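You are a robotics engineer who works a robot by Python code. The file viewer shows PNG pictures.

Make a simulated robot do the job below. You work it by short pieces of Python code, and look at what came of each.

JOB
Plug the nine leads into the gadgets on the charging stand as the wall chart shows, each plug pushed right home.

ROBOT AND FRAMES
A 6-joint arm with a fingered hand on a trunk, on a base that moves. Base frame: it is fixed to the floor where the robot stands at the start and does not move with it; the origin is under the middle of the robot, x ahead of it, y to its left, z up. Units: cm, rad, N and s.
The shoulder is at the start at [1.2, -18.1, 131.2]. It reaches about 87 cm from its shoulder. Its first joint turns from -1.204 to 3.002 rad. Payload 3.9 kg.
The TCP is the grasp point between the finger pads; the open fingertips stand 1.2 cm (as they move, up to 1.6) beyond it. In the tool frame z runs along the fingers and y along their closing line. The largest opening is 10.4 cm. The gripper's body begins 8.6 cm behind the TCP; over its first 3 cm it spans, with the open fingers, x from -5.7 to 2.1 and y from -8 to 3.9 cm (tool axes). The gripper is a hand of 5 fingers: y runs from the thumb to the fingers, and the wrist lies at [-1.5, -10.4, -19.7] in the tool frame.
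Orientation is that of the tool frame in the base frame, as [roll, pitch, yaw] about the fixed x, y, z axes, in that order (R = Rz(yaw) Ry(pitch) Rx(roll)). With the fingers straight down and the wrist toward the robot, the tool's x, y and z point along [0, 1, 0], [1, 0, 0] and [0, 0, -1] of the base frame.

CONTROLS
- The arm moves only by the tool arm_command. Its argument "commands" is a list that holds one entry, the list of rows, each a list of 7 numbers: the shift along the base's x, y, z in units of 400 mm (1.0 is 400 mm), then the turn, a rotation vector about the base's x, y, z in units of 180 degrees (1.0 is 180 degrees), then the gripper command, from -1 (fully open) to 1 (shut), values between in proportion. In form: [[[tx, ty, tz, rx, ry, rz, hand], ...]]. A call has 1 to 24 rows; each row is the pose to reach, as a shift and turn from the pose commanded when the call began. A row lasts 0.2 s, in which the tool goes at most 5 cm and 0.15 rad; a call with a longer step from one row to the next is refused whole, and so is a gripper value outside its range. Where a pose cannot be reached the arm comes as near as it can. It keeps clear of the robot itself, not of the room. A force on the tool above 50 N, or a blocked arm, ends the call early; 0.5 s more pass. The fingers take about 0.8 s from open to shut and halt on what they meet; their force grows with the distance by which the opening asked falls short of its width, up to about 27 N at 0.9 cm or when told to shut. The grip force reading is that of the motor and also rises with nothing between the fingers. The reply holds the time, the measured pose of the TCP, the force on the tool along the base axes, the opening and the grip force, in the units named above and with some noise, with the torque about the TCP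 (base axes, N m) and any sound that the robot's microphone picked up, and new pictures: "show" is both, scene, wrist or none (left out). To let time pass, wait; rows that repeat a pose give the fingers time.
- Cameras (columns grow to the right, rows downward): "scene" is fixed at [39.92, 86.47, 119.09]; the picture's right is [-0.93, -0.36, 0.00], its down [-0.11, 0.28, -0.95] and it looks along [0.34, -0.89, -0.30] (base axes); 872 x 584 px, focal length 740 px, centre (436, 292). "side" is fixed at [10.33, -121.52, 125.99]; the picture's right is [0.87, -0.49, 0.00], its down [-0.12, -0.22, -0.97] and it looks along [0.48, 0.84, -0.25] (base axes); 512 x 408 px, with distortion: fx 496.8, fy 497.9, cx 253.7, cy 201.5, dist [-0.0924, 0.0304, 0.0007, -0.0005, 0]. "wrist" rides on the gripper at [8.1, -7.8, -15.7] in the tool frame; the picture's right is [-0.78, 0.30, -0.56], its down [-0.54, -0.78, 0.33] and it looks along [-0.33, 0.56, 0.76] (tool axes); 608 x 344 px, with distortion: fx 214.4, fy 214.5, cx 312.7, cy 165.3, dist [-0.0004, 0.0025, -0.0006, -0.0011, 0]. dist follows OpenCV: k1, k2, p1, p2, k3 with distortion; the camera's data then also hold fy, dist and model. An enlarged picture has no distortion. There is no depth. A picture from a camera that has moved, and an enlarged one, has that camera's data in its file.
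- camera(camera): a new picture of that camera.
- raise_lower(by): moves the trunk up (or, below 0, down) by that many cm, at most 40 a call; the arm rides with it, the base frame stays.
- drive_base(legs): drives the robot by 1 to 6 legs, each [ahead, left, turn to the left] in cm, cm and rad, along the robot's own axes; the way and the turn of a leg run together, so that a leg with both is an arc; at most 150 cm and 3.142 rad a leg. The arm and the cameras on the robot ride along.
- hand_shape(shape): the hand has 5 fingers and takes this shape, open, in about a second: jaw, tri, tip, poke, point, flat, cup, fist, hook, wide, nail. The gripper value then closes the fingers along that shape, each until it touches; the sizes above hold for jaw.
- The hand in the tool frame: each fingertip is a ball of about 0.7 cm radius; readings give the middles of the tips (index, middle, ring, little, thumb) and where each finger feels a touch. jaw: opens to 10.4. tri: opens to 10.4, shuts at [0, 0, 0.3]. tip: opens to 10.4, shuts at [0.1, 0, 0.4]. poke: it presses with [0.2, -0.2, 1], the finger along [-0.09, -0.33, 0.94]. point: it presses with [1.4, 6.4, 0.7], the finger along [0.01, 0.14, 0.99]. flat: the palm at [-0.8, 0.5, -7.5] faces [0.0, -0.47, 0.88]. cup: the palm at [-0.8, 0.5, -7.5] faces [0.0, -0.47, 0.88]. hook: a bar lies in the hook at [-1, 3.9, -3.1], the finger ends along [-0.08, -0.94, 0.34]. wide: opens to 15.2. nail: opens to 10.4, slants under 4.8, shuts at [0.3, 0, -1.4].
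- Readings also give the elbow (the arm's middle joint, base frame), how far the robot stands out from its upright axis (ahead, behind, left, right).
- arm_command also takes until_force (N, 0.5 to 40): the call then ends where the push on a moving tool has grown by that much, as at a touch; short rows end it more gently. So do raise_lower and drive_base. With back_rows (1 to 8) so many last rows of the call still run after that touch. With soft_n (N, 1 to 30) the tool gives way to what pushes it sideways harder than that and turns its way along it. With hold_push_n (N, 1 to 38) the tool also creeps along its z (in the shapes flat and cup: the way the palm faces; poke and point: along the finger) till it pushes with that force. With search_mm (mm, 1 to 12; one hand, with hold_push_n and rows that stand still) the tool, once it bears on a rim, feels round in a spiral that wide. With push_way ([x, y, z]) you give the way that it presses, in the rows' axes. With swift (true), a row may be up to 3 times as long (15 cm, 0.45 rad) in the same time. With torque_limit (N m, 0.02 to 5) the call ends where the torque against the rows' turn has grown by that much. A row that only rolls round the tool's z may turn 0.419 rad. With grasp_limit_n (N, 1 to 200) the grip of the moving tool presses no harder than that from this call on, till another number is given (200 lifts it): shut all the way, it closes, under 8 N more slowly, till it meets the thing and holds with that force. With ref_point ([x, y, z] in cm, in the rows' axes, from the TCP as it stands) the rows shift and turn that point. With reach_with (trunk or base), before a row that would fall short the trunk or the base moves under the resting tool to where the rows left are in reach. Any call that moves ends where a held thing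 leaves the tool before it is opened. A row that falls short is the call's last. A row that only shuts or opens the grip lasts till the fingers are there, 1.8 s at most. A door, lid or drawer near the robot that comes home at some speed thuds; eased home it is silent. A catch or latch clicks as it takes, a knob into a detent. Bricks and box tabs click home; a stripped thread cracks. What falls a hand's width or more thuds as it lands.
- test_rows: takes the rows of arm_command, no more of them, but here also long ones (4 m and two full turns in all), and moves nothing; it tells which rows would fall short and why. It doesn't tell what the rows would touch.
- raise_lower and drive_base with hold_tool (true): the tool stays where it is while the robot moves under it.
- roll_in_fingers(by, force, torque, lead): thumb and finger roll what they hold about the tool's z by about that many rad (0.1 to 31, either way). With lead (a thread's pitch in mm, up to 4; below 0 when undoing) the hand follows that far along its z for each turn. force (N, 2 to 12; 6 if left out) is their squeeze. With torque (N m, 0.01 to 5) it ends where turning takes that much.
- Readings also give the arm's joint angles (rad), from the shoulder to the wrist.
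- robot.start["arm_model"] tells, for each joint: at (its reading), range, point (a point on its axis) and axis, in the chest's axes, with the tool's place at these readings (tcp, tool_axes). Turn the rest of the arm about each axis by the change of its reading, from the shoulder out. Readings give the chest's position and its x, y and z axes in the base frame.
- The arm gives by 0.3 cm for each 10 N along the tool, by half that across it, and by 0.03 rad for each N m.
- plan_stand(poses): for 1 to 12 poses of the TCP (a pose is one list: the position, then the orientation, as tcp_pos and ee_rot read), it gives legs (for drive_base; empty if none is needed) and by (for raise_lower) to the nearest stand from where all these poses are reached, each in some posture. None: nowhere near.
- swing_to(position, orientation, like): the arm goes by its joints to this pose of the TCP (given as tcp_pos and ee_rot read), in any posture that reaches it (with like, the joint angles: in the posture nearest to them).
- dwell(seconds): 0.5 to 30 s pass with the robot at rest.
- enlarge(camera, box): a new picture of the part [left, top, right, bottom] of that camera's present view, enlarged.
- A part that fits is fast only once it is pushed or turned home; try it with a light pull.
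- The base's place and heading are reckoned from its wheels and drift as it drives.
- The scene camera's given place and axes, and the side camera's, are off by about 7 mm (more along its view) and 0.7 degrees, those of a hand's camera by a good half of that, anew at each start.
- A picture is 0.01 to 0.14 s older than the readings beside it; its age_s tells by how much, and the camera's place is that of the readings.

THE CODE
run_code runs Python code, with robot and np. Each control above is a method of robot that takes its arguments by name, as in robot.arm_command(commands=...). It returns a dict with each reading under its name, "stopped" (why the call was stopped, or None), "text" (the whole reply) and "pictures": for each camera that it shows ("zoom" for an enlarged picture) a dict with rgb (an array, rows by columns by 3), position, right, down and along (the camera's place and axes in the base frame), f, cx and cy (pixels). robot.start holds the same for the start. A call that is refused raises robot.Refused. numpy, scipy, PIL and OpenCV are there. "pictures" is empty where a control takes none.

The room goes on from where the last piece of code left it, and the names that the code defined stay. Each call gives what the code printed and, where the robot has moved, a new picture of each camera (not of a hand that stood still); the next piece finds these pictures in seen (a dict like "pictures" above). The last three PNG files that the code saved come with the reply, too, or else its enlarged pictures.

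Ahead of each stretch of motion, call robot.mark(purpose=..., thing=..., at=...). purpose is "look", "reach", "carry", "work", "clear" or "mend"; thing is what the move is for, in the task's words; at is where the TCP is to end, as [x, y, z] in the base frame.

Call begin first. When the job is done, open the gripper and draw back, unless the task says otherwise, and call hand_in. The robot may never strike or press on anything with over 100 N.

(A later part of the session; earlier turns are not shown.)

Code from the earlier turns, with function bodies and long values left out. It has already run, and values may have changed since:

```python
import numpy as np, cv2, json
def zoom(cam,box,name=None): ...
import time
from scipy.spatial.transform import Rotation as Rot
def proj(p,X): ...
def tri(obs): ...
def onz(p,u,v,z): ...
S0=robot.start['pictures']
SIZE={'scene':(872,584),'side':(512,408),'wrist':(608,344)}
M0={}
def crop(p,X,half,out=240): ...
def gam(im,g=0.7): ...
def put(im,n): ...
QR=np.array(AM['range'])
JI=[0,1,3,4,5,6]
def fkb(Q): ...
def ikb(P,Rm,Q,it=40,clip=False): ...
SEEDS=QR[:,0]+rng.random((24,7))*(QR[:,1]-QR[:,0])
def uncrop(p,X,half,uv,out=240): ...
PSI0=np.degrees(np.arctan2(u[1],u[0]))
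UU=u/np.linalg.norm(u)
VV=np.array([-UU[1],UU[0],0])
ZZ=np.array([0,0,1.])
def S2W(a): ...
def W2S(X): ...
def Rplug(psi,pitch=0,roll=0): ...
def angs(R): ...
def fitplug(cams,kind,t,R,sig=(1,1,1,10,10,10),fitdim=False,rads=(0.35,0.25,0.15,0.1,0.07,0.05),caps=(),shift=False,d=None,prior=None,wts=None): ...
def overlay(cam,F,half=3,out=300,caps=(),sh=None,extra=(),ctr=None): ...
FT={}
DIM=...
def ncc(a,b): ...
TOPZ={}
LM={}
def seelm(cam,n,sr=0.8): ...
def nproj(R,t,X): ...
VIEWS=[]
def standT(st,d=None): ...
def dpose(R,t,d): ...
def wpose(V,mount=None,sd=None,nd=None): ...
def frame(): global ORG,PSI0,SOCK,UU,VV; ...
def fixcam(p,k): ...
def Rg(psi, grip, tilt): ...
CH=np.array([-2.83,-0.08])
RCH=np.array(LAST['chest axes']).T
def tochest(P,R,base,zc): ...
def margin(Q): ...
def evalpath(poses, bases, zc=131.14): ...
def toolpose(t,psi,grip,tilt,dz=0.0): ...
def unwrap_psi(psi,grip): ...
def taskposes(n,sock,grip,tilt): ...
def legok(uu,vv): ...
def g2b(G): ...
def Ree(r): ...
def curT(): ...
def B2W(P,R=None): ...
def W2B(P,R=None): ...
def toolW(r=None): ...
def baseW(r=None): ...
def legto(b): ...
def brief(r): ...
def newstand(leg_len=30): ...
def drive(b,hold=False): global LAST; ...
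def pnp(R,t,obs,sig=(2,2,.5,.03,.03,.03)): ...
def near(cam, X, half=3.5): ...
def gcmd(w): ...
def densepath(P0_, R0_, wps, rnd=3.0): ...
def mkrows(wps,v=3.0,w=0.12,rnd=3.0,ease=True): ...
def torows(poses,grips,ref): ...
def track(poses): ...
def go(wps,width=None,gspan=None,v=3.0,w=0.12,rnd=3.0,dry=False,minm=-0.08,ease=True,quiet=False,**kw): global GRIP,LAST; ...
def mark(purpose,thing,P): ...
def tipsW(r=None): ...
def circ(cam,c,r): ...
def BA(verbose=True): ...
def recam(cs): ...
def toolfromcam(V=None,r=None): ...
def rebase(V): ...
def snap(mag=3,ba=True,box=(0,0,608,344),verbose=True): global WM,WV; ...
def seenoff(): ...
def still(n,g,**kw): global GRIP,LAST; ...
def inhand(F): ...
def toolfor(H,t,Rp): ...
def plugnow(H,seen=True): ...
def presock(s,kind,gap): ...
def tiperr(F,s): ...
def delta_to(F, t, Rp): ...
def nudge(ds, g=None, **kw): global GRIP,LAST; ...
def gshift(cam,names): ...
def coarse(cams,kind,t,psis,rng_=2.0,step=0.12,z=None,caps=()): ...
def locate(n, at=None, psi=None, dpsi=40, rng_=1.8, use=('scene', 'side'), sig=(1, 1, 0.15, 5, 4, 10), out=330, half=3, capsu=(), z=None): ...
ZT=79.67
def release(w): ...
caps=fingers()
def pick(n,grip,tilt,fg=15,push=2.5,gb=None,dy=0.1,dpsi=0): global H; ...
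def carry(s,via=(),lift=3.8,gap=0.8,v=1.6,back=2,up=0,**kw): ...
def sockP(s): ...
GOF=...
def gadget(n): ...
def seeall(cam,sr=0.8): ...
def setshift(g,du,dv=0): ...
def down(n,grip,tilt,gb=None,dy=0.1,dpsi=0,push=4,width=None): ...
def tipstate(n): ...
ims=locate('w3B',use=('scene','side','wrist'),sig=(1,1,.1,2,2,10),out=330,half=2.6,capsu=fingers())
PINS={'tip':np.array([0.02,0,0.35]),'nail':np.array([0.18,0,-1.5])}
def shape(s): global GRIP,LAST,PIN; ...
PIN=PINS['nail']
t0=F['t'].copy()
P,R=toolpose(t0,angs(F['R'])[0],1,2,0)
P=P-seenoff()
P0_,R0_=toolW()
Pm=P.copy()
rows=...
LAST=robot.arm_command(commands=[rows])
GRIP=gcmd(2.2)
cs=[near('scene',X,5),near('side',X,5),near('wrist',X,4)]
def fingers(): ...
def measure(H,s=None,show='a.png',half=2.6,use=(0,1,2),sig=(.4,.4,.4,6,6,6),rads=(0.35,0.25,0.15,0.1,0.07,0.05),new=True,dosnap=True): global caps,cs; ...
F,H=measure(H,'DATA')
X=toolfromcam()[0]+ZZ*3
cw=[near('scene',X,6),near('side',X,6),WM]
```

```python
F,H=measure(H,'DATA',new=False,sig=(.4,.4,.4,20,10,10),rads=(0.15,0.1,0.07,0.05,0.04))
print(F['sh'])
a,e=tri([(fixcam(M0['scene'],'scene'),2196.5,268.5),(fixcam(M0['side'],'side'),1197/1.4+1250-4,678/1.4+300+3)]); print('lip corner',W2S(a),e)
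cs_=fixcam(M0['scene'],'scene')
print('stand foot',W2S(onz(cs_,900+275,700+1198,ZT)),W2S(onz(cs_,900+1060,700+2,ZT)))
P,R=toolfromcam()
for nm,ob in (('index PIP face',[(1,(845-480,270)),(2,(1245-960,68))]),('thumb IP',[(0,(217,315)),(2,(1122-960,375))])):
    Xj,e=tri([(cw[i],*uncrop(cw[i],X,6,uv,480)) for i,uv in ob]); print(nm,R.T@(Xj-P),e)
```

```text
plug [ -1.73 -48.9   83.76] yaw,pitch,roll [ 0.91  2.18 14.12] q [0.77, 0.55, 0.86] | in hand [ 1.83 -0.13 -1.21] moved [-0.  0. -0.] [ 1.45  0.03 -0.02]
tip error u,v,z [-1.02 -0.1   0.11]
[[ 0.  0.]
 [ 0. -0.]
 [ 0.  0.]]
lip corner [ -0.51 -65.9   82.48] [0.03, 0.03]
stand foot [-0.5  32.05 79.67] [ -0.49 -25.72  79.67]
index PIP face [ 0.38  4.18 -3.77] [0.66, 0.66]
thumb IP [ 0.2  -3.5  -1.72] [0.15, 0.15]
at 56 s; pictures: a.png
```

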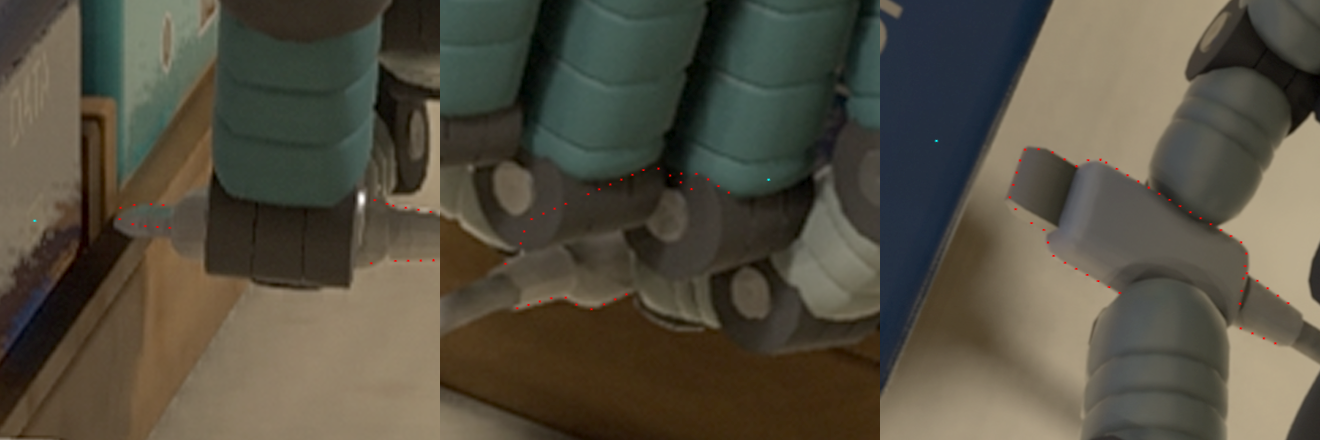

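```python
P1,R1=delta_to(F,presock('DATA','C',0.6)+ZZ*0.04,Rplug(PSI0))
mark('work','line up and push the white USB-C plug into backup drive DATA',P1+UU*1.3)
go([(P1,R1)],v=0.3,w=0.08,ease=False)
F,H=measure(H,'DATA',half=2.0,sig=(.3,.3,.3,10,6,6),rads=(0.2,0.15,0.1,0.07,0.05))
```

```text
{'clock': 57.5, 'stopped': None, 'tcp_pos': [84.16, -44.97, 82.86], 'ft_force': [0.1, 0.9, -0.1], 'moment': [-0.03, 0.01, -0.01], 'gripper_width': 0.82, 'finger_force': 9.9, 'joint angles': [0.546, 0.538, 0.0, 0.579, -0.421, -1.276, 1.784]} tips [0.24, 0.93, -1.37] [0.31, -1.25, -1.45]
    ['touch: [[0.09, 0.52, -1.13], -, -, -, [0.16, -0.86, -1.26]]', "joints allow a turn about the tool's z of: [0.175, -2.269]"]
   off target [-0.11 -0.12  0.04] [-0.02 -0.31 -0.17]
landmarks 6 err mrad [0.08 0.26] stand [-0.53 -0.85 -0.38] [0.96] n [ 0.04 -0.03 -0.06] [ 0.01  0.01 -0.02]
plug [ -1.27 -48.79  83.58] yaw,pitch,roll [-2.59 -0.25 -7.45] q [0.75, 0.92, 0.79] | in hand [ 1.85 -0.12 -1.13] moved [0.02 0.01 0.08] [-7.38  0.74 -2.35]
tip error u,v,z [-0.57 -0.03 -0.1 ]
at 57 s; pictures: scene, wrist, side, a.png
```

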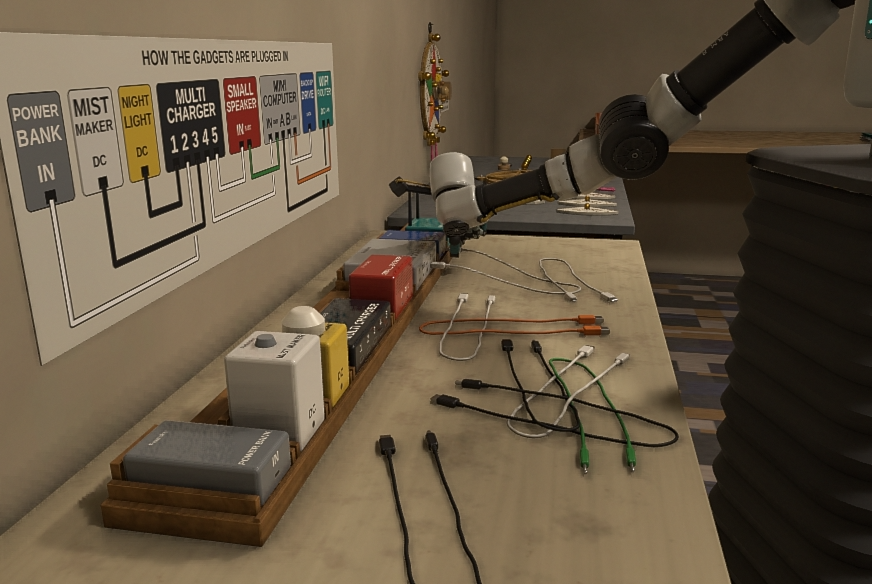

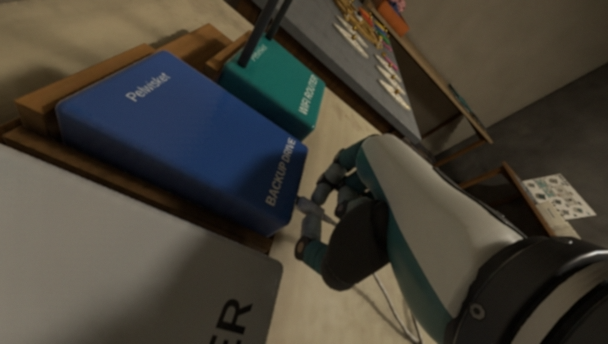

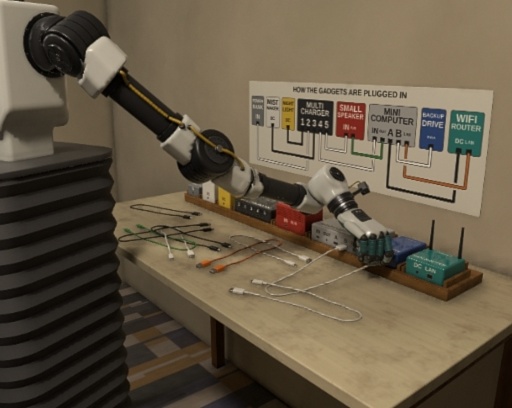

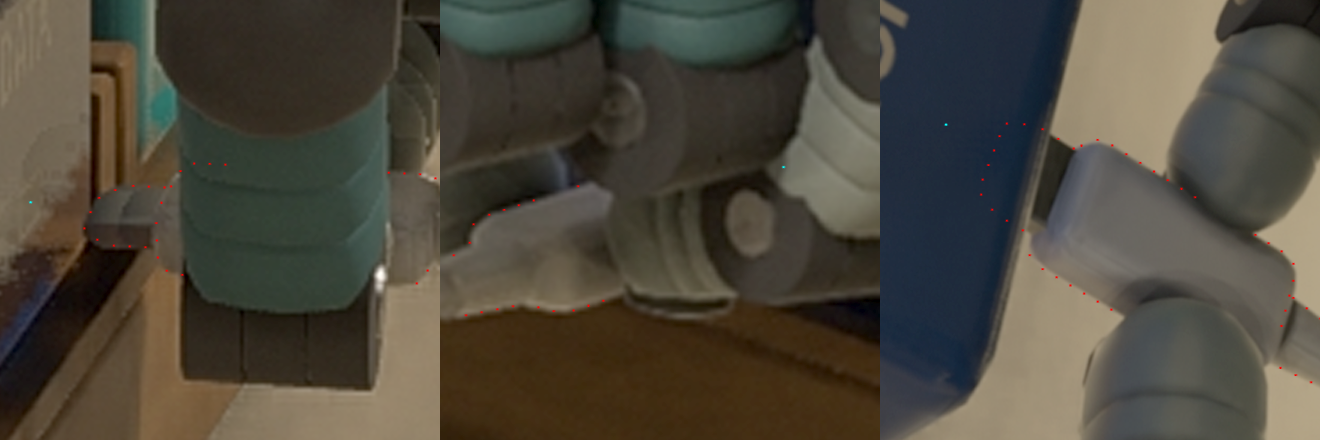

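```python
def push(F,s,roll=None,yaw=None,pitch=None,fmax=10,over=0.6,dv=0,dz=0,gap=0.12):
    a=angs(F['R']); k=F['kind']; nl=DIM[k][3]; Fa=dict(F)
    Fa['R']=Rplug(a[0] if yaw is None else PSI0+yaw,a[1] if pitch is None else pitch,a[2] if roll is None else roll)
    Fa['t']=F['t']+F['R'][:,0]*nl*0.7-Fa['R'][:,0]*nl*0.7
    P1,R1=delta_to(Fa,presock(s,k,gap)+VV*dv+ZZ*dz,Rplug(PSI0)); P0_,R0_=toolW(); d=(P1-P0_)@UU
    rot=np.linalg.norm(Rot.from_matrix(R1@R0_.T).as_rotvec())
    poses=mkrows([(P1-UU*d*0.5,R1)],v=0.3,w=0.05,ease=False)+[(P1+UU*x,R1) for x in np.arange(0,gap+nl+over+0.01,0.15)]
    global LAST
    LAST=robot.arm_command(commands=[torows(poses,[GRIP]*len(poses),(np.array(LAST['tcp_pos']),Ree(LAST)))],until_force=fmax)
    f=curT()[0]@np.array(LAST['ft_force']); e=W2S(toolW()[0])-W2S(P1+UU*(gap+nl))
    print('tool from home u,v,z',e,'force',np.array([f@UU,f@VV,f[2]]),'width',LAST['gripper_width'],LAST['stopped'],[l for l in LAST['text'].split('\n') if l.startswith('heard')])
    return 'snap' in LAST['text']
push(F,'DATA',roll=-6,yaw=-1.2,fmax=9)
snap(verbose=False,ba=False); VIEWS.pop() if VIEWS[-1] is WV else None
F2,H2=measure(H,'DATA',half=2.0,dosnap=False,use=(0,1))
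```

```text
tool from home u,v,z [ 0.23 -0.19 -0.04] force [-8.97 -0.5  -0.2 ] width 0.81 None []
landmarks 6 err mrad [ 7.81 20.27] stand [-0.53 -0.85 -0.38] [0.96] n [0. 0. 0.] [0. 0. 0.]
plug [ -0.14 -48.88  83.66] yaw,pitch,roll [ 2.87 -1.54  2.76] q [0.8, 0.73] | in hand [ 1.36 -0.13 -1.18] moved [-0.48 -0.01 -0.05] [4.26 1.32 4.04]
tip error u,v,z [ 0.56 -0.05 -0.03]
at 61 s; pictures: scene, wrist, side, a.png
```

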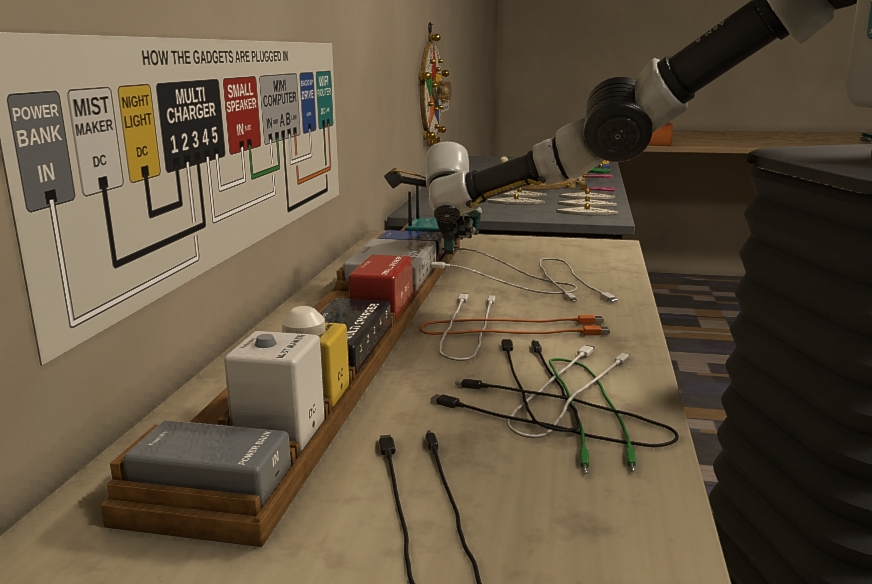

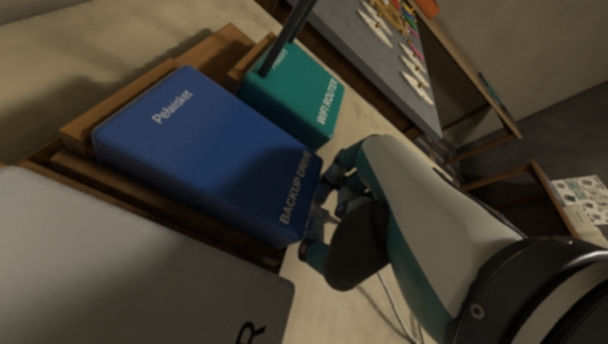

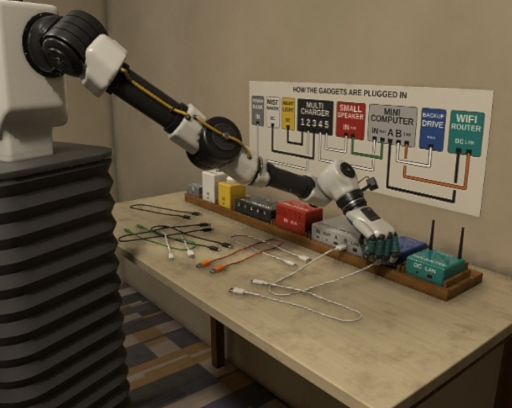

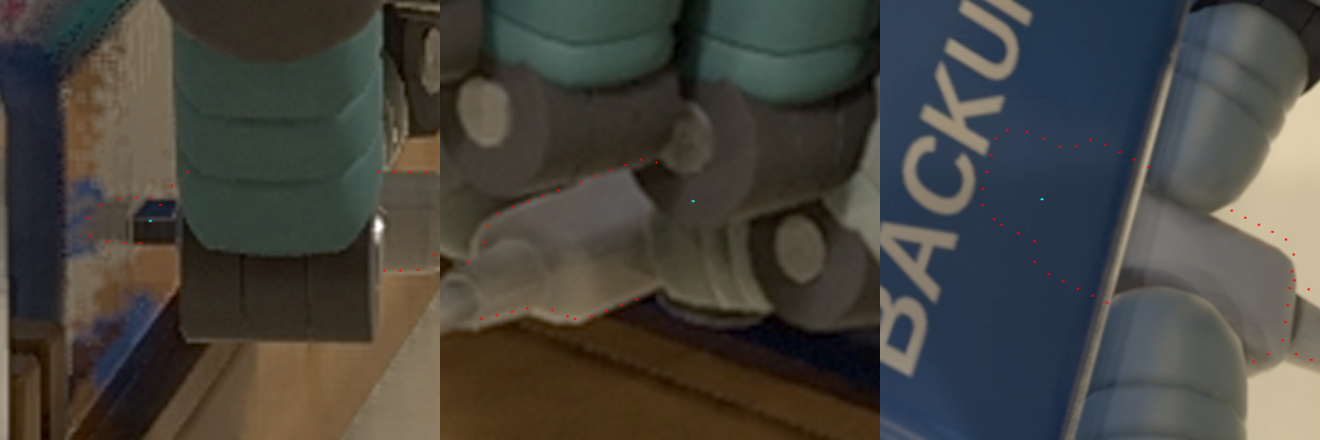

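```python
print(LAST['fingertips'],LAST['touch'])
nudge([UU*d for d in(0,0,0.1,0.2,0.3,0.4,0.5)],grasp_limit_n=16,until_force=6)
def homecheck(s,kind,use=('scene','side'),half=2.2,out=440,name='a.png',extra=()):
    F0=dict(t=SOCK[s].copy(),R=Rplug(PSI0),kind=kind); cams=[near(k,SOCK[s]-UU,3.5) for k in use]
    put(np.hstack([overlay(c,F0,half,out) for c in cams]+list(extra)),name); return cams
print(LAST['fingertips'],LAST['touch'])
homecheck('DATA','C')
```

```text
[[0.24, 0.93, -1.37], [-0.73, -0.19, -5.94], [-2.51, -0.4, -6.53], [-3.73, -0.5, -7.03], [0.01, -1.32, -1.49]] [[0.1, 0.47, -1.2], None, None, None, [0.09, -0.82, -1.55]]
tcp [ -1.57 -49.13  82.35] force u,v,z [-4.23  2.14  1.3 ] width 0.68 grip 16.3 stopped in row 4: the force on the tool changed by as much as was asked; the commanded pose now lies on the row's line, as far along as the tool got ['touch: [[0.23, 0.46, -1.12], -, -, -, [0.21, -0.81, -1.52]]']
[[0.37, 0.92, -1.41], [-0.73, -0.19, -5.94], [-2.51, -0.4, -6.53], [-3.73, -0.5, -7.03], [0.17, -1.3, -1.56]] [[0.23, 0.46, -1.12], None, None, None, [0.21, -0.81, -1.52]]
at 62 s; pictures: scene, wrist, side, a.png
```

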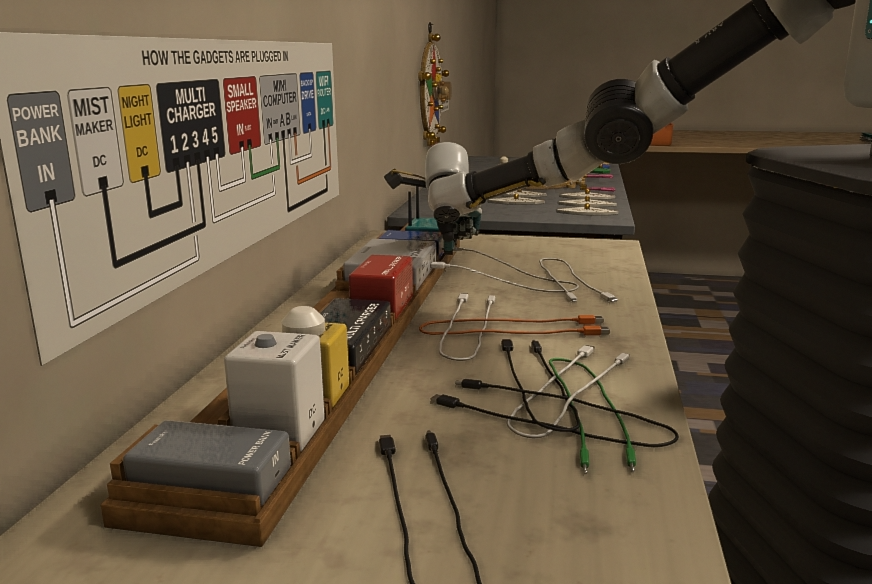

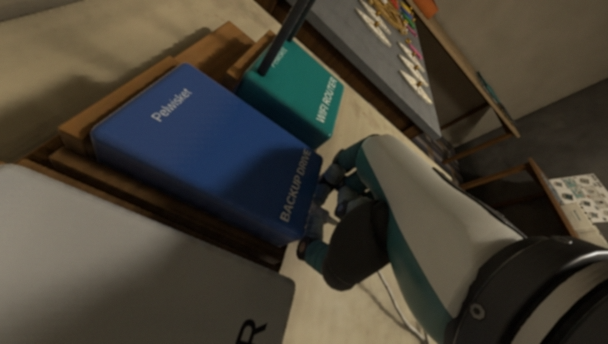

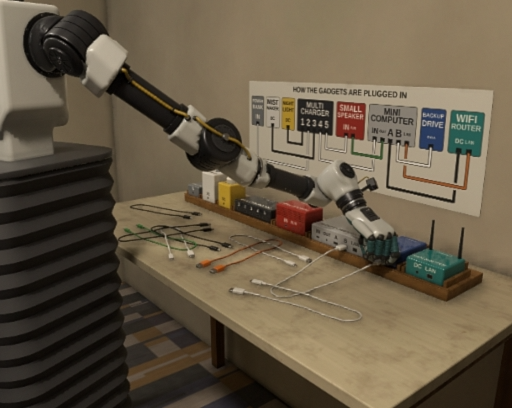

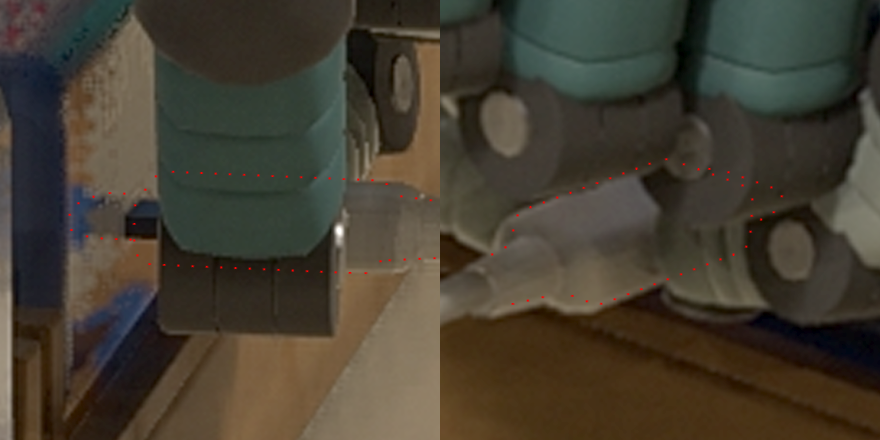

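```python
snap(verbose=False)
X=SOCK['DATA']-UU*1.2
cs=[near('scene',X,3.8),near('side',X,3.8),near('wrist',X,3.8)]
def facecaps(s):
    # spheres standing in for the gadget, to mask what it hides
    g=[k for k,v in GOF.items() if s in v][0]; top=TOPZ[g]; o=[]
    for du in(0.5,1.3,2.1,2.9):
        for dv in np.arange(-2.4,2.5,0.6):
            for z in list(np.arange(83.0,top-0.5,0.6))+[top-0.5]:
                if du<0.6 or z==top-0.5: o.append((S2W([du,W2S(SOCK[s])[1]+dv,z]),0.56))
    return o
caps=fingers()+facecaps('DATA')
F2=fitplug(cs,'C',SOCK['DATA']-UU*0.3-VV*0.05,Rplug(PSI0+3),sig=np.array((.4,.4,.4,6,6,6)),caps=caps,shift=0.015,rads=(0.25,0.15,0.1,0.07,0.05))
print(W2S(F2['t'])-W2S(SOCK['DATA']),angs(F2['R'])-[PSI0,0,0],F2['q'],tiperr(F2,'DATA'),inhand(F2)['t'])
put(np.hstack([overlay(c,F2,2.2,480,caps=caps,ctr=X,extra=[SOCK['DATA'][None]]) for c in cs]),'a.png')
c=near('scene',S2W([4,-50,86]),7); print(gshift(c,[n for n in LM if gadget(n) in('drv','rt')]))
```

```text
landmarks 6 err mrad [1.53 8.36] stand [-0.48 -0.72 -0.36] [0.85] n [0.15 0.   0.03] [ 0.1  -0.07 -0.19]
[-0.41 -0.01 -0.03] [ 0.83 -0.7   3.47] [0.78, 0.91, 0.91] [ 0.28 -0.   -0.04] [ 1.28 -0.15 -1.12]
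{'t_drv0': [0.09, -0.01, 0.0], 'b_drv': [0.08, 0.04, 0.0]}
at 62 s; pictures: a.png
```

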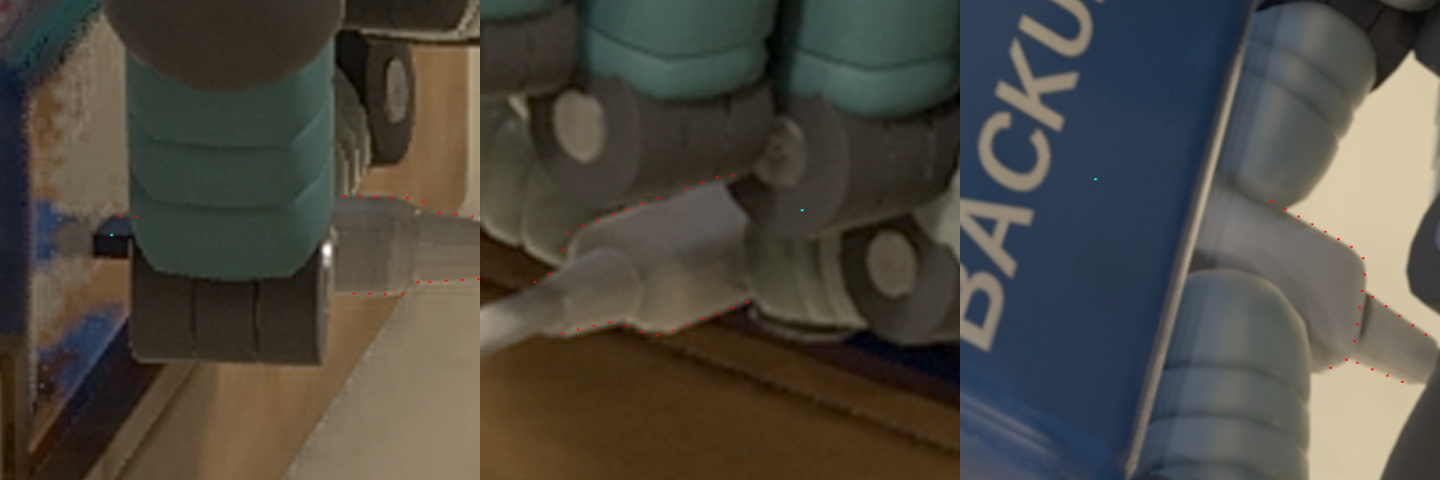

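```python
if VIEWS[-1] is WV: VIEWS.pop()
setshift('drv',0.085); BA()
Vp=[v for v in VIEWS if np.linalg.norm(wpose(v)[1]-cw[2]['position'])<0.25][-1]
Pp,Rp=toolfromcam(Vp); Xp=Pp+ZZ*3
for nm,a,b,w_ in(('DIP',(220,146),(310,330),1.35),('PIP',(280,62),(365,270),1.6)):
    c1=dict(cw[2]); c2=dict(cw[1]); uv1=uncrop(c1,Xp,6,a,480); uv2=uncrop(c2,Xp,6,b,480)
    c1['position']=c1['position']-Rp[:,0]*w_/2; c2['position']=c2['position']+Rp[:,0]*w_/2
    Xj,e=tri([(c1,*uv1),(c2,*uv2)]); print(nm,Rp.T@(Xj-Pp),e)
```

```text
BA rms 0.34 mount [-0.04 -0.05  0.01] [-0.05  0.25  0.23] sd [0.06 0.05 0.07] [0.09 0.08 0.13]
DIP [ 0.11  2.72 -1.78] [0.06, 0.06]
PIP [ 0.17  4.39 -4.05] [0.23, 0.23]
at 62 s; pictures: none, as the robot has not moved
```

```python
def press(s,fpush,rolls,fg=None,shifts=None,**kw):
    global LAST
    Rs,_=curT(); ref=Rs.T@(SOCK[s]-toolfromcam()[0]); ub=Rs.T@UU; rows=[]
    for i,a in enumerate(rolls):
        d=np.zeros(3) if shifts is None else Rs.T@(VV*shifts[i][0]+ZZ*shifts[i][1])
        rows.append([*(d/40).tolist(),*(ub*a/180).tolist(),GRIP])
    if fg: kw['grasp_limit_n']=fg
    LAST=robot.arm_command(commands=[rows],hold_push_n=fpush,push_way=ub.tolist(),ref_point=ref.tolist(),**kw)
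    f=Rs@np.array(LAST.get('mean force',LAST['ft_force']))
    print('tcp',W2S(toolW()[0]),'force u,v,z',np.array([f@UU,f@VV,f[2]]),'width',LAST['gripper_width'],'grip',LAST['finger_force'],LAST['stopped'],[l for l in LAST['text'].split('\n') if l.startswith(('heard','touch','felt','search'))])
    return 'snap' in LAST['text']
press('DATA',11,[-1.5,-3,-4.5,-5,-5,-5,-5,-5],fg=20,shifts=[(0.04,0.03)]+[(0.08,0.05)]*7)
homecheck('DATA','C')
```

```text
tcp [ -1.2  -48.95  82.43] force u,v,z [-8.53  1.83  0.42] width 0.64 grip 20.4 None ['touch: [[0.2, 0.45, -1.36], -, -, -, [0.3, -0.69, -1.46]]', 'heard: snap']
at 64 s; pictures: scene, wrist, side, a.png
```

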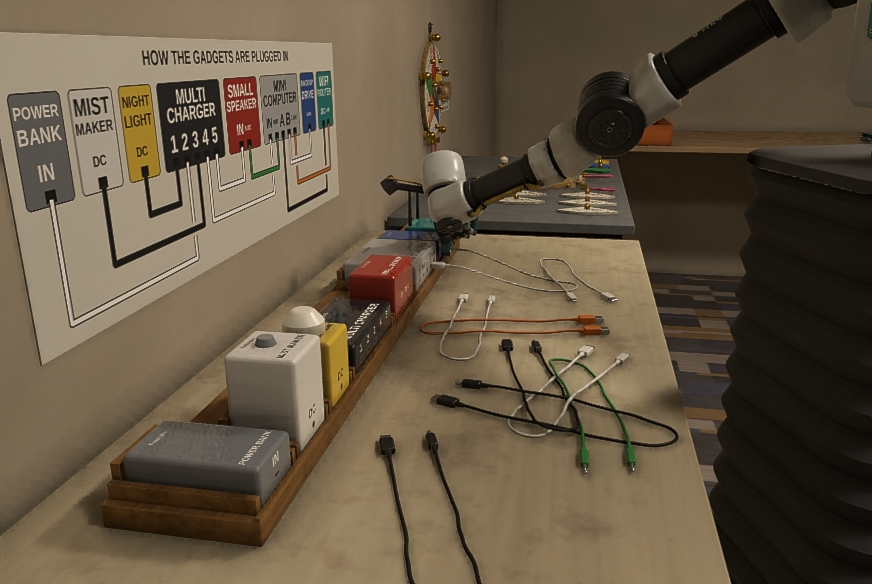

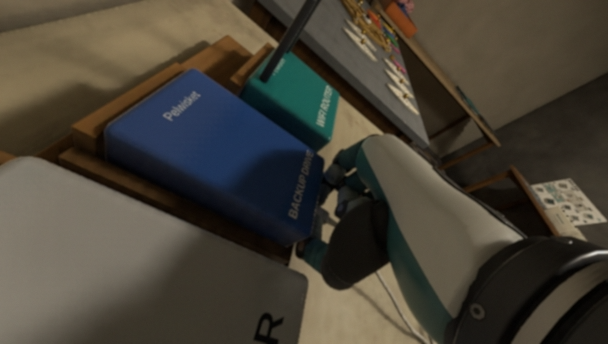

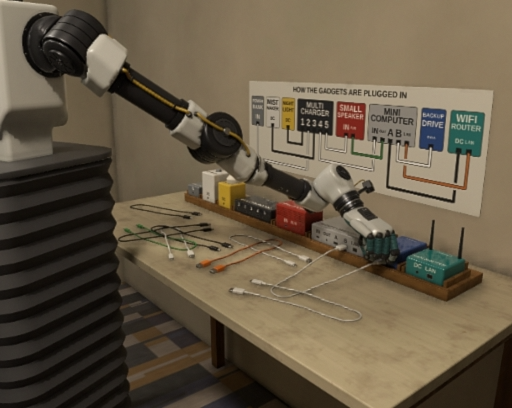

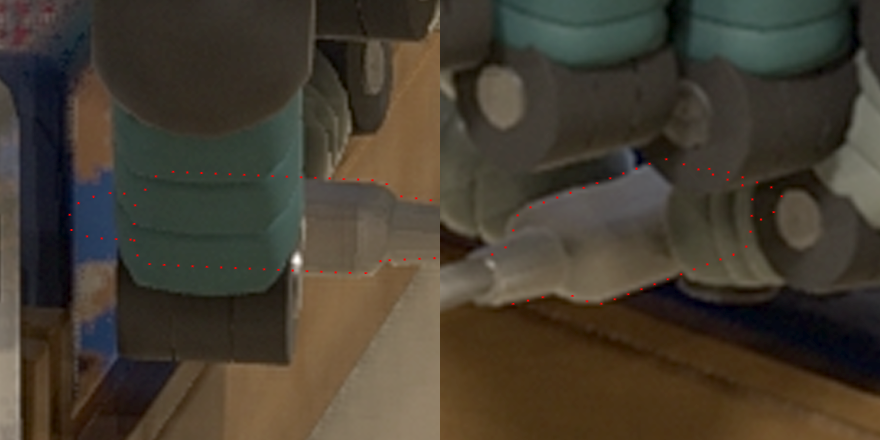

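```python
def pullcheck(f=2.0,n=8):
    global LAST
    Rs,_=curT(); u0=W2S(toolW()[0])[0]
    LAST=robot.arm_command(commands=[[[0,0,0,0,0,0,GRIP]]*n],hold_push_n=f,push_way=(-Rs.T@UU).tolist())
    F_=Rs@np.array(LAST['ft_force']); print('pull: came back',round(u0-W2S(toolW()[0])[0],2),'force u',round(F_@UU,1),LAST['stopped'],[l for l in LAST['text'].split('\n') if l.startswith(('heard','mean'))])
mark('work','light pull on the plug in backup drive DATA',toolW()[0]-UU*0.4)
pullcheck()
def margin2(Q):
    return np.minimum.reduce([Q[...,0]+1.15,Q[...,1]+0.1,2.56-Q[...,1],Q[...,3]-0.4,2.51-Q[...,3],2.86-np.abs(Q[...,4]),2.0-np.abs(Q[...,5]),np.abs(Q[...,5])-0.1,3.0-np.abs(Q[...,6])])
def evalall(poses,G,zc,seeds):
    bases=g2b(G); n=len(bases); m=len(seeds); Rb=Rot.from_rotvec(np.outer(bases[:,2],ZZ)).as_matrix()
    o=np.c_[bases[:,:2],np.zeros(n)]+Rb@np.array([CH[0],CH[1],zc]); Rc=Rb@RCH
    idx=np.repeat(np.arange(n),m); Q=np.tile(seeds,(n,1)); mm=np.full(n*m,9.); Q0=None
    for i,(P,R) in enumerate(poses):
        Pc=np.einsum('nji,nj->ni',Rc[idx],P-o[idx]); Rm=Rc[idx].transpose(0,2,1)@R
        Q,e=ikb(Pc,Rm,Q,30 if i==0 else 8)
        if i==0: mid=QR.mean(1); Q=(Q-mid+np.pi)%(2*np.pi)-np.pi+mid; Q0=Q.copy()
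        g=margin2(Q); g[e>2e-3]=-1; mm=np.minimum(mm,g); k=mm>0.0; Q,idx,mm,Q0=Q[k],idx[k],mm[k],Q0[k]
        if len(Q)==0: break
    return idx,mm,Q0,Q
G2=np.array([(a,b,c) for a in(-61,-67,-74) for b in range(-80,40,8) for c in range(-30,121,15)],float)
PIN=PINS['nail']
def taskposes(n,sock,grip,tilt,ps=None):
    F=FT[n]; ps=unwrap_psi(angs(F['R'])[0],grip) if ps is None else ps+PSI0; out=[toolpose(F['t'],ps,grip,tilt,5),toolpose(F['t'],ps,grip,tilt,0.3)]
    k=int(abs(ps-PSI0)/20)+2
    for a in np.linspace(0,1,k): out.append(toolpose((F['t']+ZZ*4)*(1-a)+a*(SOCK[sock]-UU*3+ZZ*1),ps*(1-a)+a*PSI0,grip,tilt))
    return out+[toolpose(SOCK[sock],PSI0,grip,tilt),toolpose(SOCK[sock]-UU*1,PSI0,grip,tilt,4)]
t=time.time()
for zc in(135,125,115,105):
    idx,mm,Qa,Qb=evalall(taskposes('w2B','cIN',1,2,-88),G2,zc,SEEDS[:14])
    seen_=set()
    for j in np.argsort(-mm):
        key=(int(Qa[j,1]>1.6),int(Qa[j,5]>0),int(Qa[j,4]>1.2)-int(Qa[j,4]<-1.2))
        if key in seen_: continue
        seen_.add(key); print(zc,G2[idx[j]],round(mm[j],2),Qa[j,JI],Qb[j,JI])
print(time.time()-t)
```

```text
pull: came back 0.49 force u 1.4 None ['mean force: [1.04, 0.53, -1.28]']
135 [-61.  -8.  60.] 0.4 [-0.75  1.2   1.04 -1.27  1.4   0.21] [-0.69  1.36  1.37 -2.08  1.35 -0.55]
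135 [-61. -40.  90.] 0.31 [-0.84  1.2   1.16 -0.94  1.19  0.59] [-0.45  1.22  1.2  -2.    1.61 -0.33]
135 [-67. -40. 120.] 0.27 [ 3.3   2.13  1.17  1.6   1.71 -0.66] [ 3.95  1.69  1.22  0.35  0.64 -1.34]
135 [-61. -32. 120.] 0.22 [ 3.28  2.21  1.04 -1.44 -1.67  2.6 ] [ 3.99  1.89  1.4  -2.64 -0.45  1.84]
125 [-74. -24.  75.] 0.16 [-0.76  1.4   0.78 -0.93  1.59  0.22] [-0.57  1.53  0.99 -1.79  1.48 -0.77]
125 [-61.   0. 105.] 0.11 [ 2.66  2.4   0.84 -1.17 -1.87  2.21] [ 3.19  2.05  1.36 -1.43 -0.85  0.61]
125 [-67.   0.  45.] 0.04 [-0.02  1.19  0.79 -1.85  1.93  0.02] [-0.08  1.28  1.25 -2.41  1.68 -1.06]
125 [-67. -24. 120.] 0.04 [ 2.87  2.23  0.94 -1.27 -1.96  2.5 ] [ 3.78  1.69  1.34 -2.45 -0.6   1.44]
125 [-67.   0. 105.] 0.01 [ 2.47  2.48  0.87  2.07  1.98 -1.07] [ 3.09  2.13  1.53  1.95  0.98 -2.78]
115 [-61. -16.  45.] 0.22 [-0.66  1.8   1.48 -0.93  1.49  0.52] [-0.77  2.24  1.57 -1.38  1.3  -0.53]
115 [-74. -16.  60.] 0.04 [-0.59  1.6   0.87 -1.03  1.78  0.23] [-0.64  1.85  1.09 -1.58  1.48 -0.87]
105 [-61. -48.  75.] 0.28 [-0.31  1.71  1.45 -0.83  1.6   1.08] [-0.69  2.27  1.27 -1.06  1.65 -0.44]
15.35399866104126
at 66 s; pictures: scene, wrist, side
```

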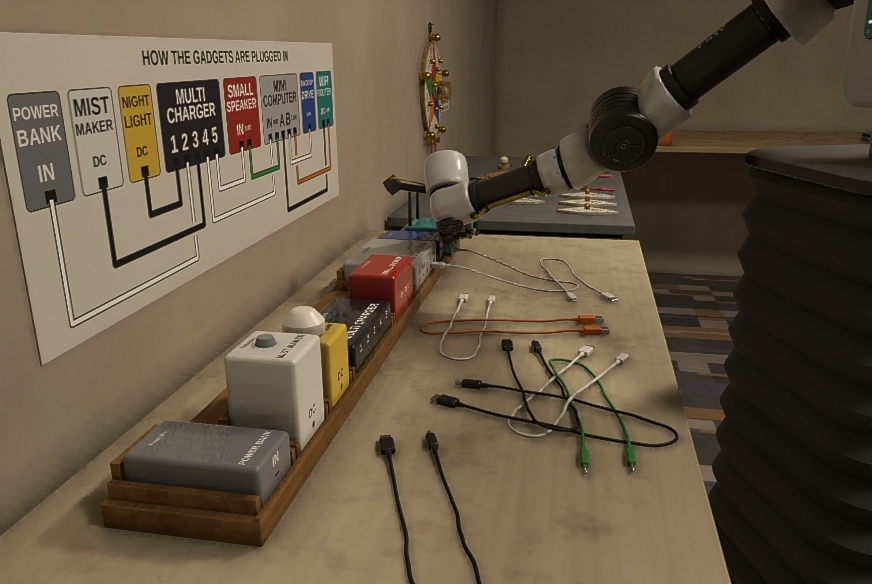

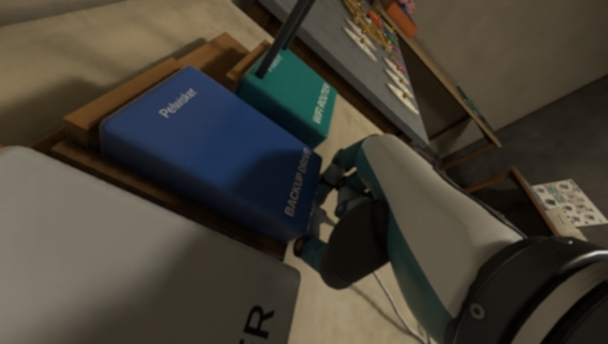

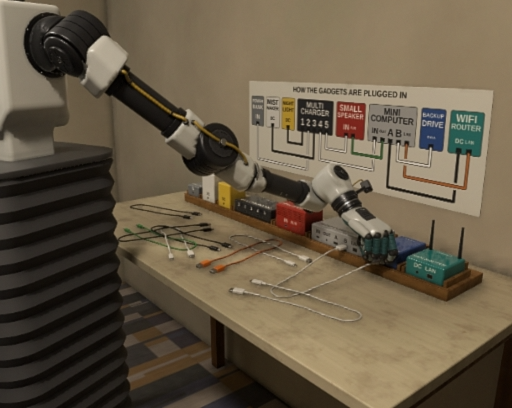

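```python
SEEDB=np.array([[-0.7,1.2,0,1.1,-1.3,1.4,0.2],[-0.3,1.0,0,1.4,-2.2,1.2,-1.2],[0.2,0.7,0,1.3,-2.1,0.9,2.6],[0.2,0.5,0,1.3,-2.6,1.4,-2.2],[-0.6,1.3,0,1.0,-0.5,1.4,1.2]])
SEEDA=np.array([[0.1,0.5,0,1.4,-0.2,-1.4,1.7],[0.1,0.6,0,1.5,0.7,-1.0,0.0],[0.4,0.6,0,1.1,1.1,-1.4,-1.2],[-0.4,1.1,0,1.4,0.8,-1.2,2.2]])
def legok2(a,b): return np.hypot(a+34,b-45)>36 and np.hypot(a+33,b+73)>36
G3=np.array([(a,b,c) for a in(-62,-66,-70,-75) for b in range(-70,75,5) for c in range(-20,111,10) if legok2(a,b)],float)
PIN=PINS['tip']
TASK={'w2B':('cIN',-88),'w2A':('c4',-88),'k3A':('A',-80),'k3B':('rDC',-75),'o1':('LAN',-169),'o2':('rLAN',-169),'o1+':('LAN',191),'o2+':('rLAN',191),
'w4A':('c5',106),'w4B':('spIN',110),'g1':('OUT',93),'g2':('AUX',92),'k2A':('c1',-22),'k2B':('light',-10),'k1A':('c3',-69),'k1B':('mist',-69),'w1A':('c2',-110),'w1B':('bank',-114)}
MB={}
t=time.time()
for n,(s_,ps) in TASK.items():
    o=[]
    for br,sd in(('A',SEEDA),('B',SEEDB)):
        idx,mm,Qa,Qb=evalall(taskposes(n.rstrip('+'),s_,1,3,ps),G3,135.3,sd); M=np.full(len(G3),-1.)
        if len(idx):
            k=((Qa[:,5]>0)==(br=='B'))&(Qa[:,0]<1.8); np.maximum.at(M,idx[k],mm[k])
        MB[n,br]=M; i=M.argmax(); o.append('%s %s %.2f n=%d'%(br,G3[i],M[i],(M>0.12).sum()))
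    print(n,s_,' | '.join(o))
print(time.time()-t)
```

```text
w2B cIN A [-62. -50. -20.] -1.00 n=0 | B [-62. -10.  60.] 0.38 n=22
w2A c4 A [-62. -50. -20.] -1.00 n=0 | B [-62.  -5.  70.] 0.06 n=0
k3A A A [-62. -50. -20.] -1.00 n=0 | B [-70.   0.  60.] 0.20 n=5
k3B rDC A [-62. -50. -20.] -1.00 n=0 | B [-62. -50. -20.] -1.00 n=0
o1 LAN A [-62. -50. -20.] -1.00 n=0 | B [-62. -20.  60.] 0.23 n=16
o2 rLAN A [-62. -50. -20.] -1.00 n=0 | B [-66. -20.  50.] 0.22 n=12
o1+ LAN A [-62.  -5.  20.] 0.38 n=41 | B [-75. -40.  80.] 0.08 n=0
o2+ rLAN A [-62. -20.  30.] 0.39 n=48 | B [-62. -50. -20.] -1.00 n=0
w4A c5 A [-62. -50. -20.] -1.00 n=0 | B [-62. -50. -20.] -1.00 n=0
w4B spIN A [-62. -20.  40.] 0.10 n=0 | B [-62. -50. -20.] -1.00 n=0
g1 OUT A [-75. -25.  80.] 0.23 n=5 | B [-62. -50. -20.] -1.00 n=0
g2 AUX A [-75. -25.  90.] 0.21 n=7 | B [-62. -50. -20.] -1.00 n=0
k2A c1 A [-70.  40.  50.] 0.26 n=3 | B [-70.  20.  70.] 0.43 n=37
k2B light A [-70.  30.  50.] 0.23 n=6 | B [-66.  15.  70.] 0.22 n=11
k1A c3 A [-62. -50. -20.] -1.00 n=0 | B [-62.  10.  70.] 0.06 n=0
k1B mist A [-62. -50. -20.] -1.00 n=0 | B [-66.  20.  80.] 0.32 n=23
w1A c2 A [-62. -50. -20.] -1.00 n=0 | B [-70.  30.  50.] 0.06 n=0
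w1B bank A [-62. -50. -20.] -1.00 n=0 | B [-62. -50. -20.] -1.00 n=0
153.4207148551941
at 66 s; pictures: none, as the robot has not moved
```

```python
def handsph(shape_,w):
    S=[]
    def seg(a,b,r,n=3,r2=None):
        for t_ in np.linspace(0,1,n): S.append([*(np.array(a)*(1-t_)+np.array(b)*t_),r if r2 is None else r*(1-t_)+r2*t_])
    h=w/2
    if shape_=='nail':
        seg((0.2,h+0.7,-1.4),(0.15,h+2.3,-1.8),0.68); seg((0.15,h+2.3,-1.8),(0.2,h+3.6,-3.8),0.78); seg((0.2,h+3.6,-3.8),(0.4,2.6,-7.8),0.85,4)
        seg((0.2,-h-0.8,-1.5),(0.2,-h-3.0,-1.7),0.82); seg((0.2,-h-3.0,-1.7),(0.4,-h-3.0,-5),0.95); seg((0.4,-h-3,-5),(0.7,-3.6,-9),1.3,4,1.5)
    else:
        seg((0.05,h+0.7,0.38),(0.05,h+1.55,-1.0),0.68); seg((0.05,h+1.55,-1.0),(0.1,h+2.6,-3.2),0.78); seg((0.1,h+2.6,-3.2),(0.4,2.6,-7.8),0.85,4)
        seg((0,-h-0.8,0.28),(0,-h-1.6,-1.6),0.82); seg((0,-h-1.6,-1.6),(0.3,-h*0.6-2.3,-5),0.95); seg((0.3,-h*0.6-2.3,-5),(0.7,-3.6,-9),1.3,4,1.5)
    for x,zb in((-1.3,-3.0),(-3.1,-3.4),(-4.8,-4.3)):
        seg((x,3.0,zb),(x,0.6,zb-0.3),0.8); seg((x,3.0,zb),(x,2.5,-8),0.85,4)
    for x in(0.2,-1.8,-4): seg((x,1.8,-8.4),(x*0.6-0.6,-4.2,-11.6),1.5,4,2.2)
    seg((-1.5,-5.2,-12.7),(-1.5,-7.2,-15.3),2.9,2,3.6); seg((-1.5,-8.5,-17.1),(-1.5,-10.4,-19.7),4.0,2,4.6)
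    seg((2,-8,-16),(8.3,-8.1,-16.2),1.2,4,2.2)
    return np.array(S)
def armsph(Q):
    p,R,pts,axs=fkb(Q); e,f,w=pts[:,2],pts[:,3],pts[:,4]; w0=f+axs[:,3]*((w-f)*axs[:,3]).sum(1,keepdims=True); w7=pts[:,5]-axs[:,5]*5.5
    e0=f-axs[:,3]*9.7; C=[w,(w+w7)/2,w*1.3-w7*0.3,w0-axs[:,3]*5,w0-axs[:,3]*11,f+axs[:,3]*3,f,e,e*0.6+pts[:,1]*0.4]; r=[4.6,4.6,4.0,4.6,3.5,4.5,5,7.5,5]
    return np.stack(C,1),np.array(r)
BOX=[(0,12.4,29.6,36.4,86.1),(0,7.4,20.1,26.9,92.1),(3,6,22,25,93.6),(0,7,10.9,17.7,90.1),(1,6.2,11.7,16.9,93.2),(0,8.3,-8.4,8.4,86.3),(0,7,-23,-11,89.1),(0,12,-42.7,-25.4,86.7),(0,11.5,-52.2,-45.3,86.1),(0,8.7,-64.2,-54.6,86.3),
(7.4,8.6,-56.4,-55.2,93.4),(7.4,8.6,-63.6,-62.4,93.4),(-0.5,15,-66,39,82.5),(23.8,40,-200,200,300)]
DONE={'B':'A','DATA':'C'}
def clearance(C,r,detail=False,skip=()):
    S=W2S(C); best=S[...,2]-ZT-r+0.0; who=np.full(best.shape,-1)
    best=np.where(S[...,0]<-39-r,9,best)
    bs=[(b[0],b[1],b[2],b[3],0,b[4]) for b in BOX]+[(-2.5,0,W2S(SOCK[s])[1]-DIM[k][1]/2,W2S(SOCK[s])[1]+DIM[k][1]/2,83.65-DIM[k][2]/2,83.65+DIM[k][2]/2) for s,k in DONE.items() if s not in skip]
    for i,(u0,u1,v0,v1,z0,z1) in enumerate(bs):
        d=np.linalg.norm(np.maximum(np.maximum([u0,v0,z0]-S,S-[u1,v1,z1]),0),axis=-1)-r; who=np.where(d<best,i,who); best=np.minimum(best,d)
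    return (best,who) if detail else best
def handclear(P,R,shape_,w,skip=(),fingers_=False):
    S=handsph(shape_,w); d,who=clearance(S[:,:3]@R.T+P,S[:,3],True,skip)
    if not fingers_: d=np.where((who==-1)&(S[:,2]>-2),9,d)
    i=d.argmin(); return round(float(d[i]),2),int(who[i]),S[i,:3].round(1).tolist()
def drawmodel(k,half=26,out=700):
    P,R=toolW(); S=handsph(LAST['shape'],max(LAST['gripper_width'],0)); C=S[:,:3]@R.T+P; r=S[:,3]
    Ca,ra=armsph(np.array([LAST['joint angles']])); Ca=np.array([B2W(np.array(LAST['chest position'])+np.array(LAST['chest axes']).T@c) for c in Ca[0]])
    C=np.vstack([C,Ca]); r=np.r_[r,ra]; X=P+ZZ*half*0.6-UU*half*0.3
    b=fixcam(S0[k],k); u_,v_=proj(b,X); rr=half*b['f']/((X-b['position'])@b['along']); c=fixcam(zoom(k,[int(max(0,u_-rr)),int(max(0,v_-rr)),int(min(SIZE[k][0],u_+rr)),int(min(SIZE[k][1],v_+rr))]),k)
    im=np.ascontiguousarray(gam(c['rgb'],0.6))
    for x,q in zip(C,r):
        uv=proj(c,x); cv2.circle(im,(int(uv[0]),int(uv[1])),int(q*c['f']/((x-c['position'])@c['along'])),(255,0,0),1)
    return im
put(drawmodel('scene',17),'a.png'); put(cv2.resize(drawmodel('side',17),None,fx=1.6,fy=1.6),'b.png')
```

```text
at 66 s; pictures: a.png, b.png
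```

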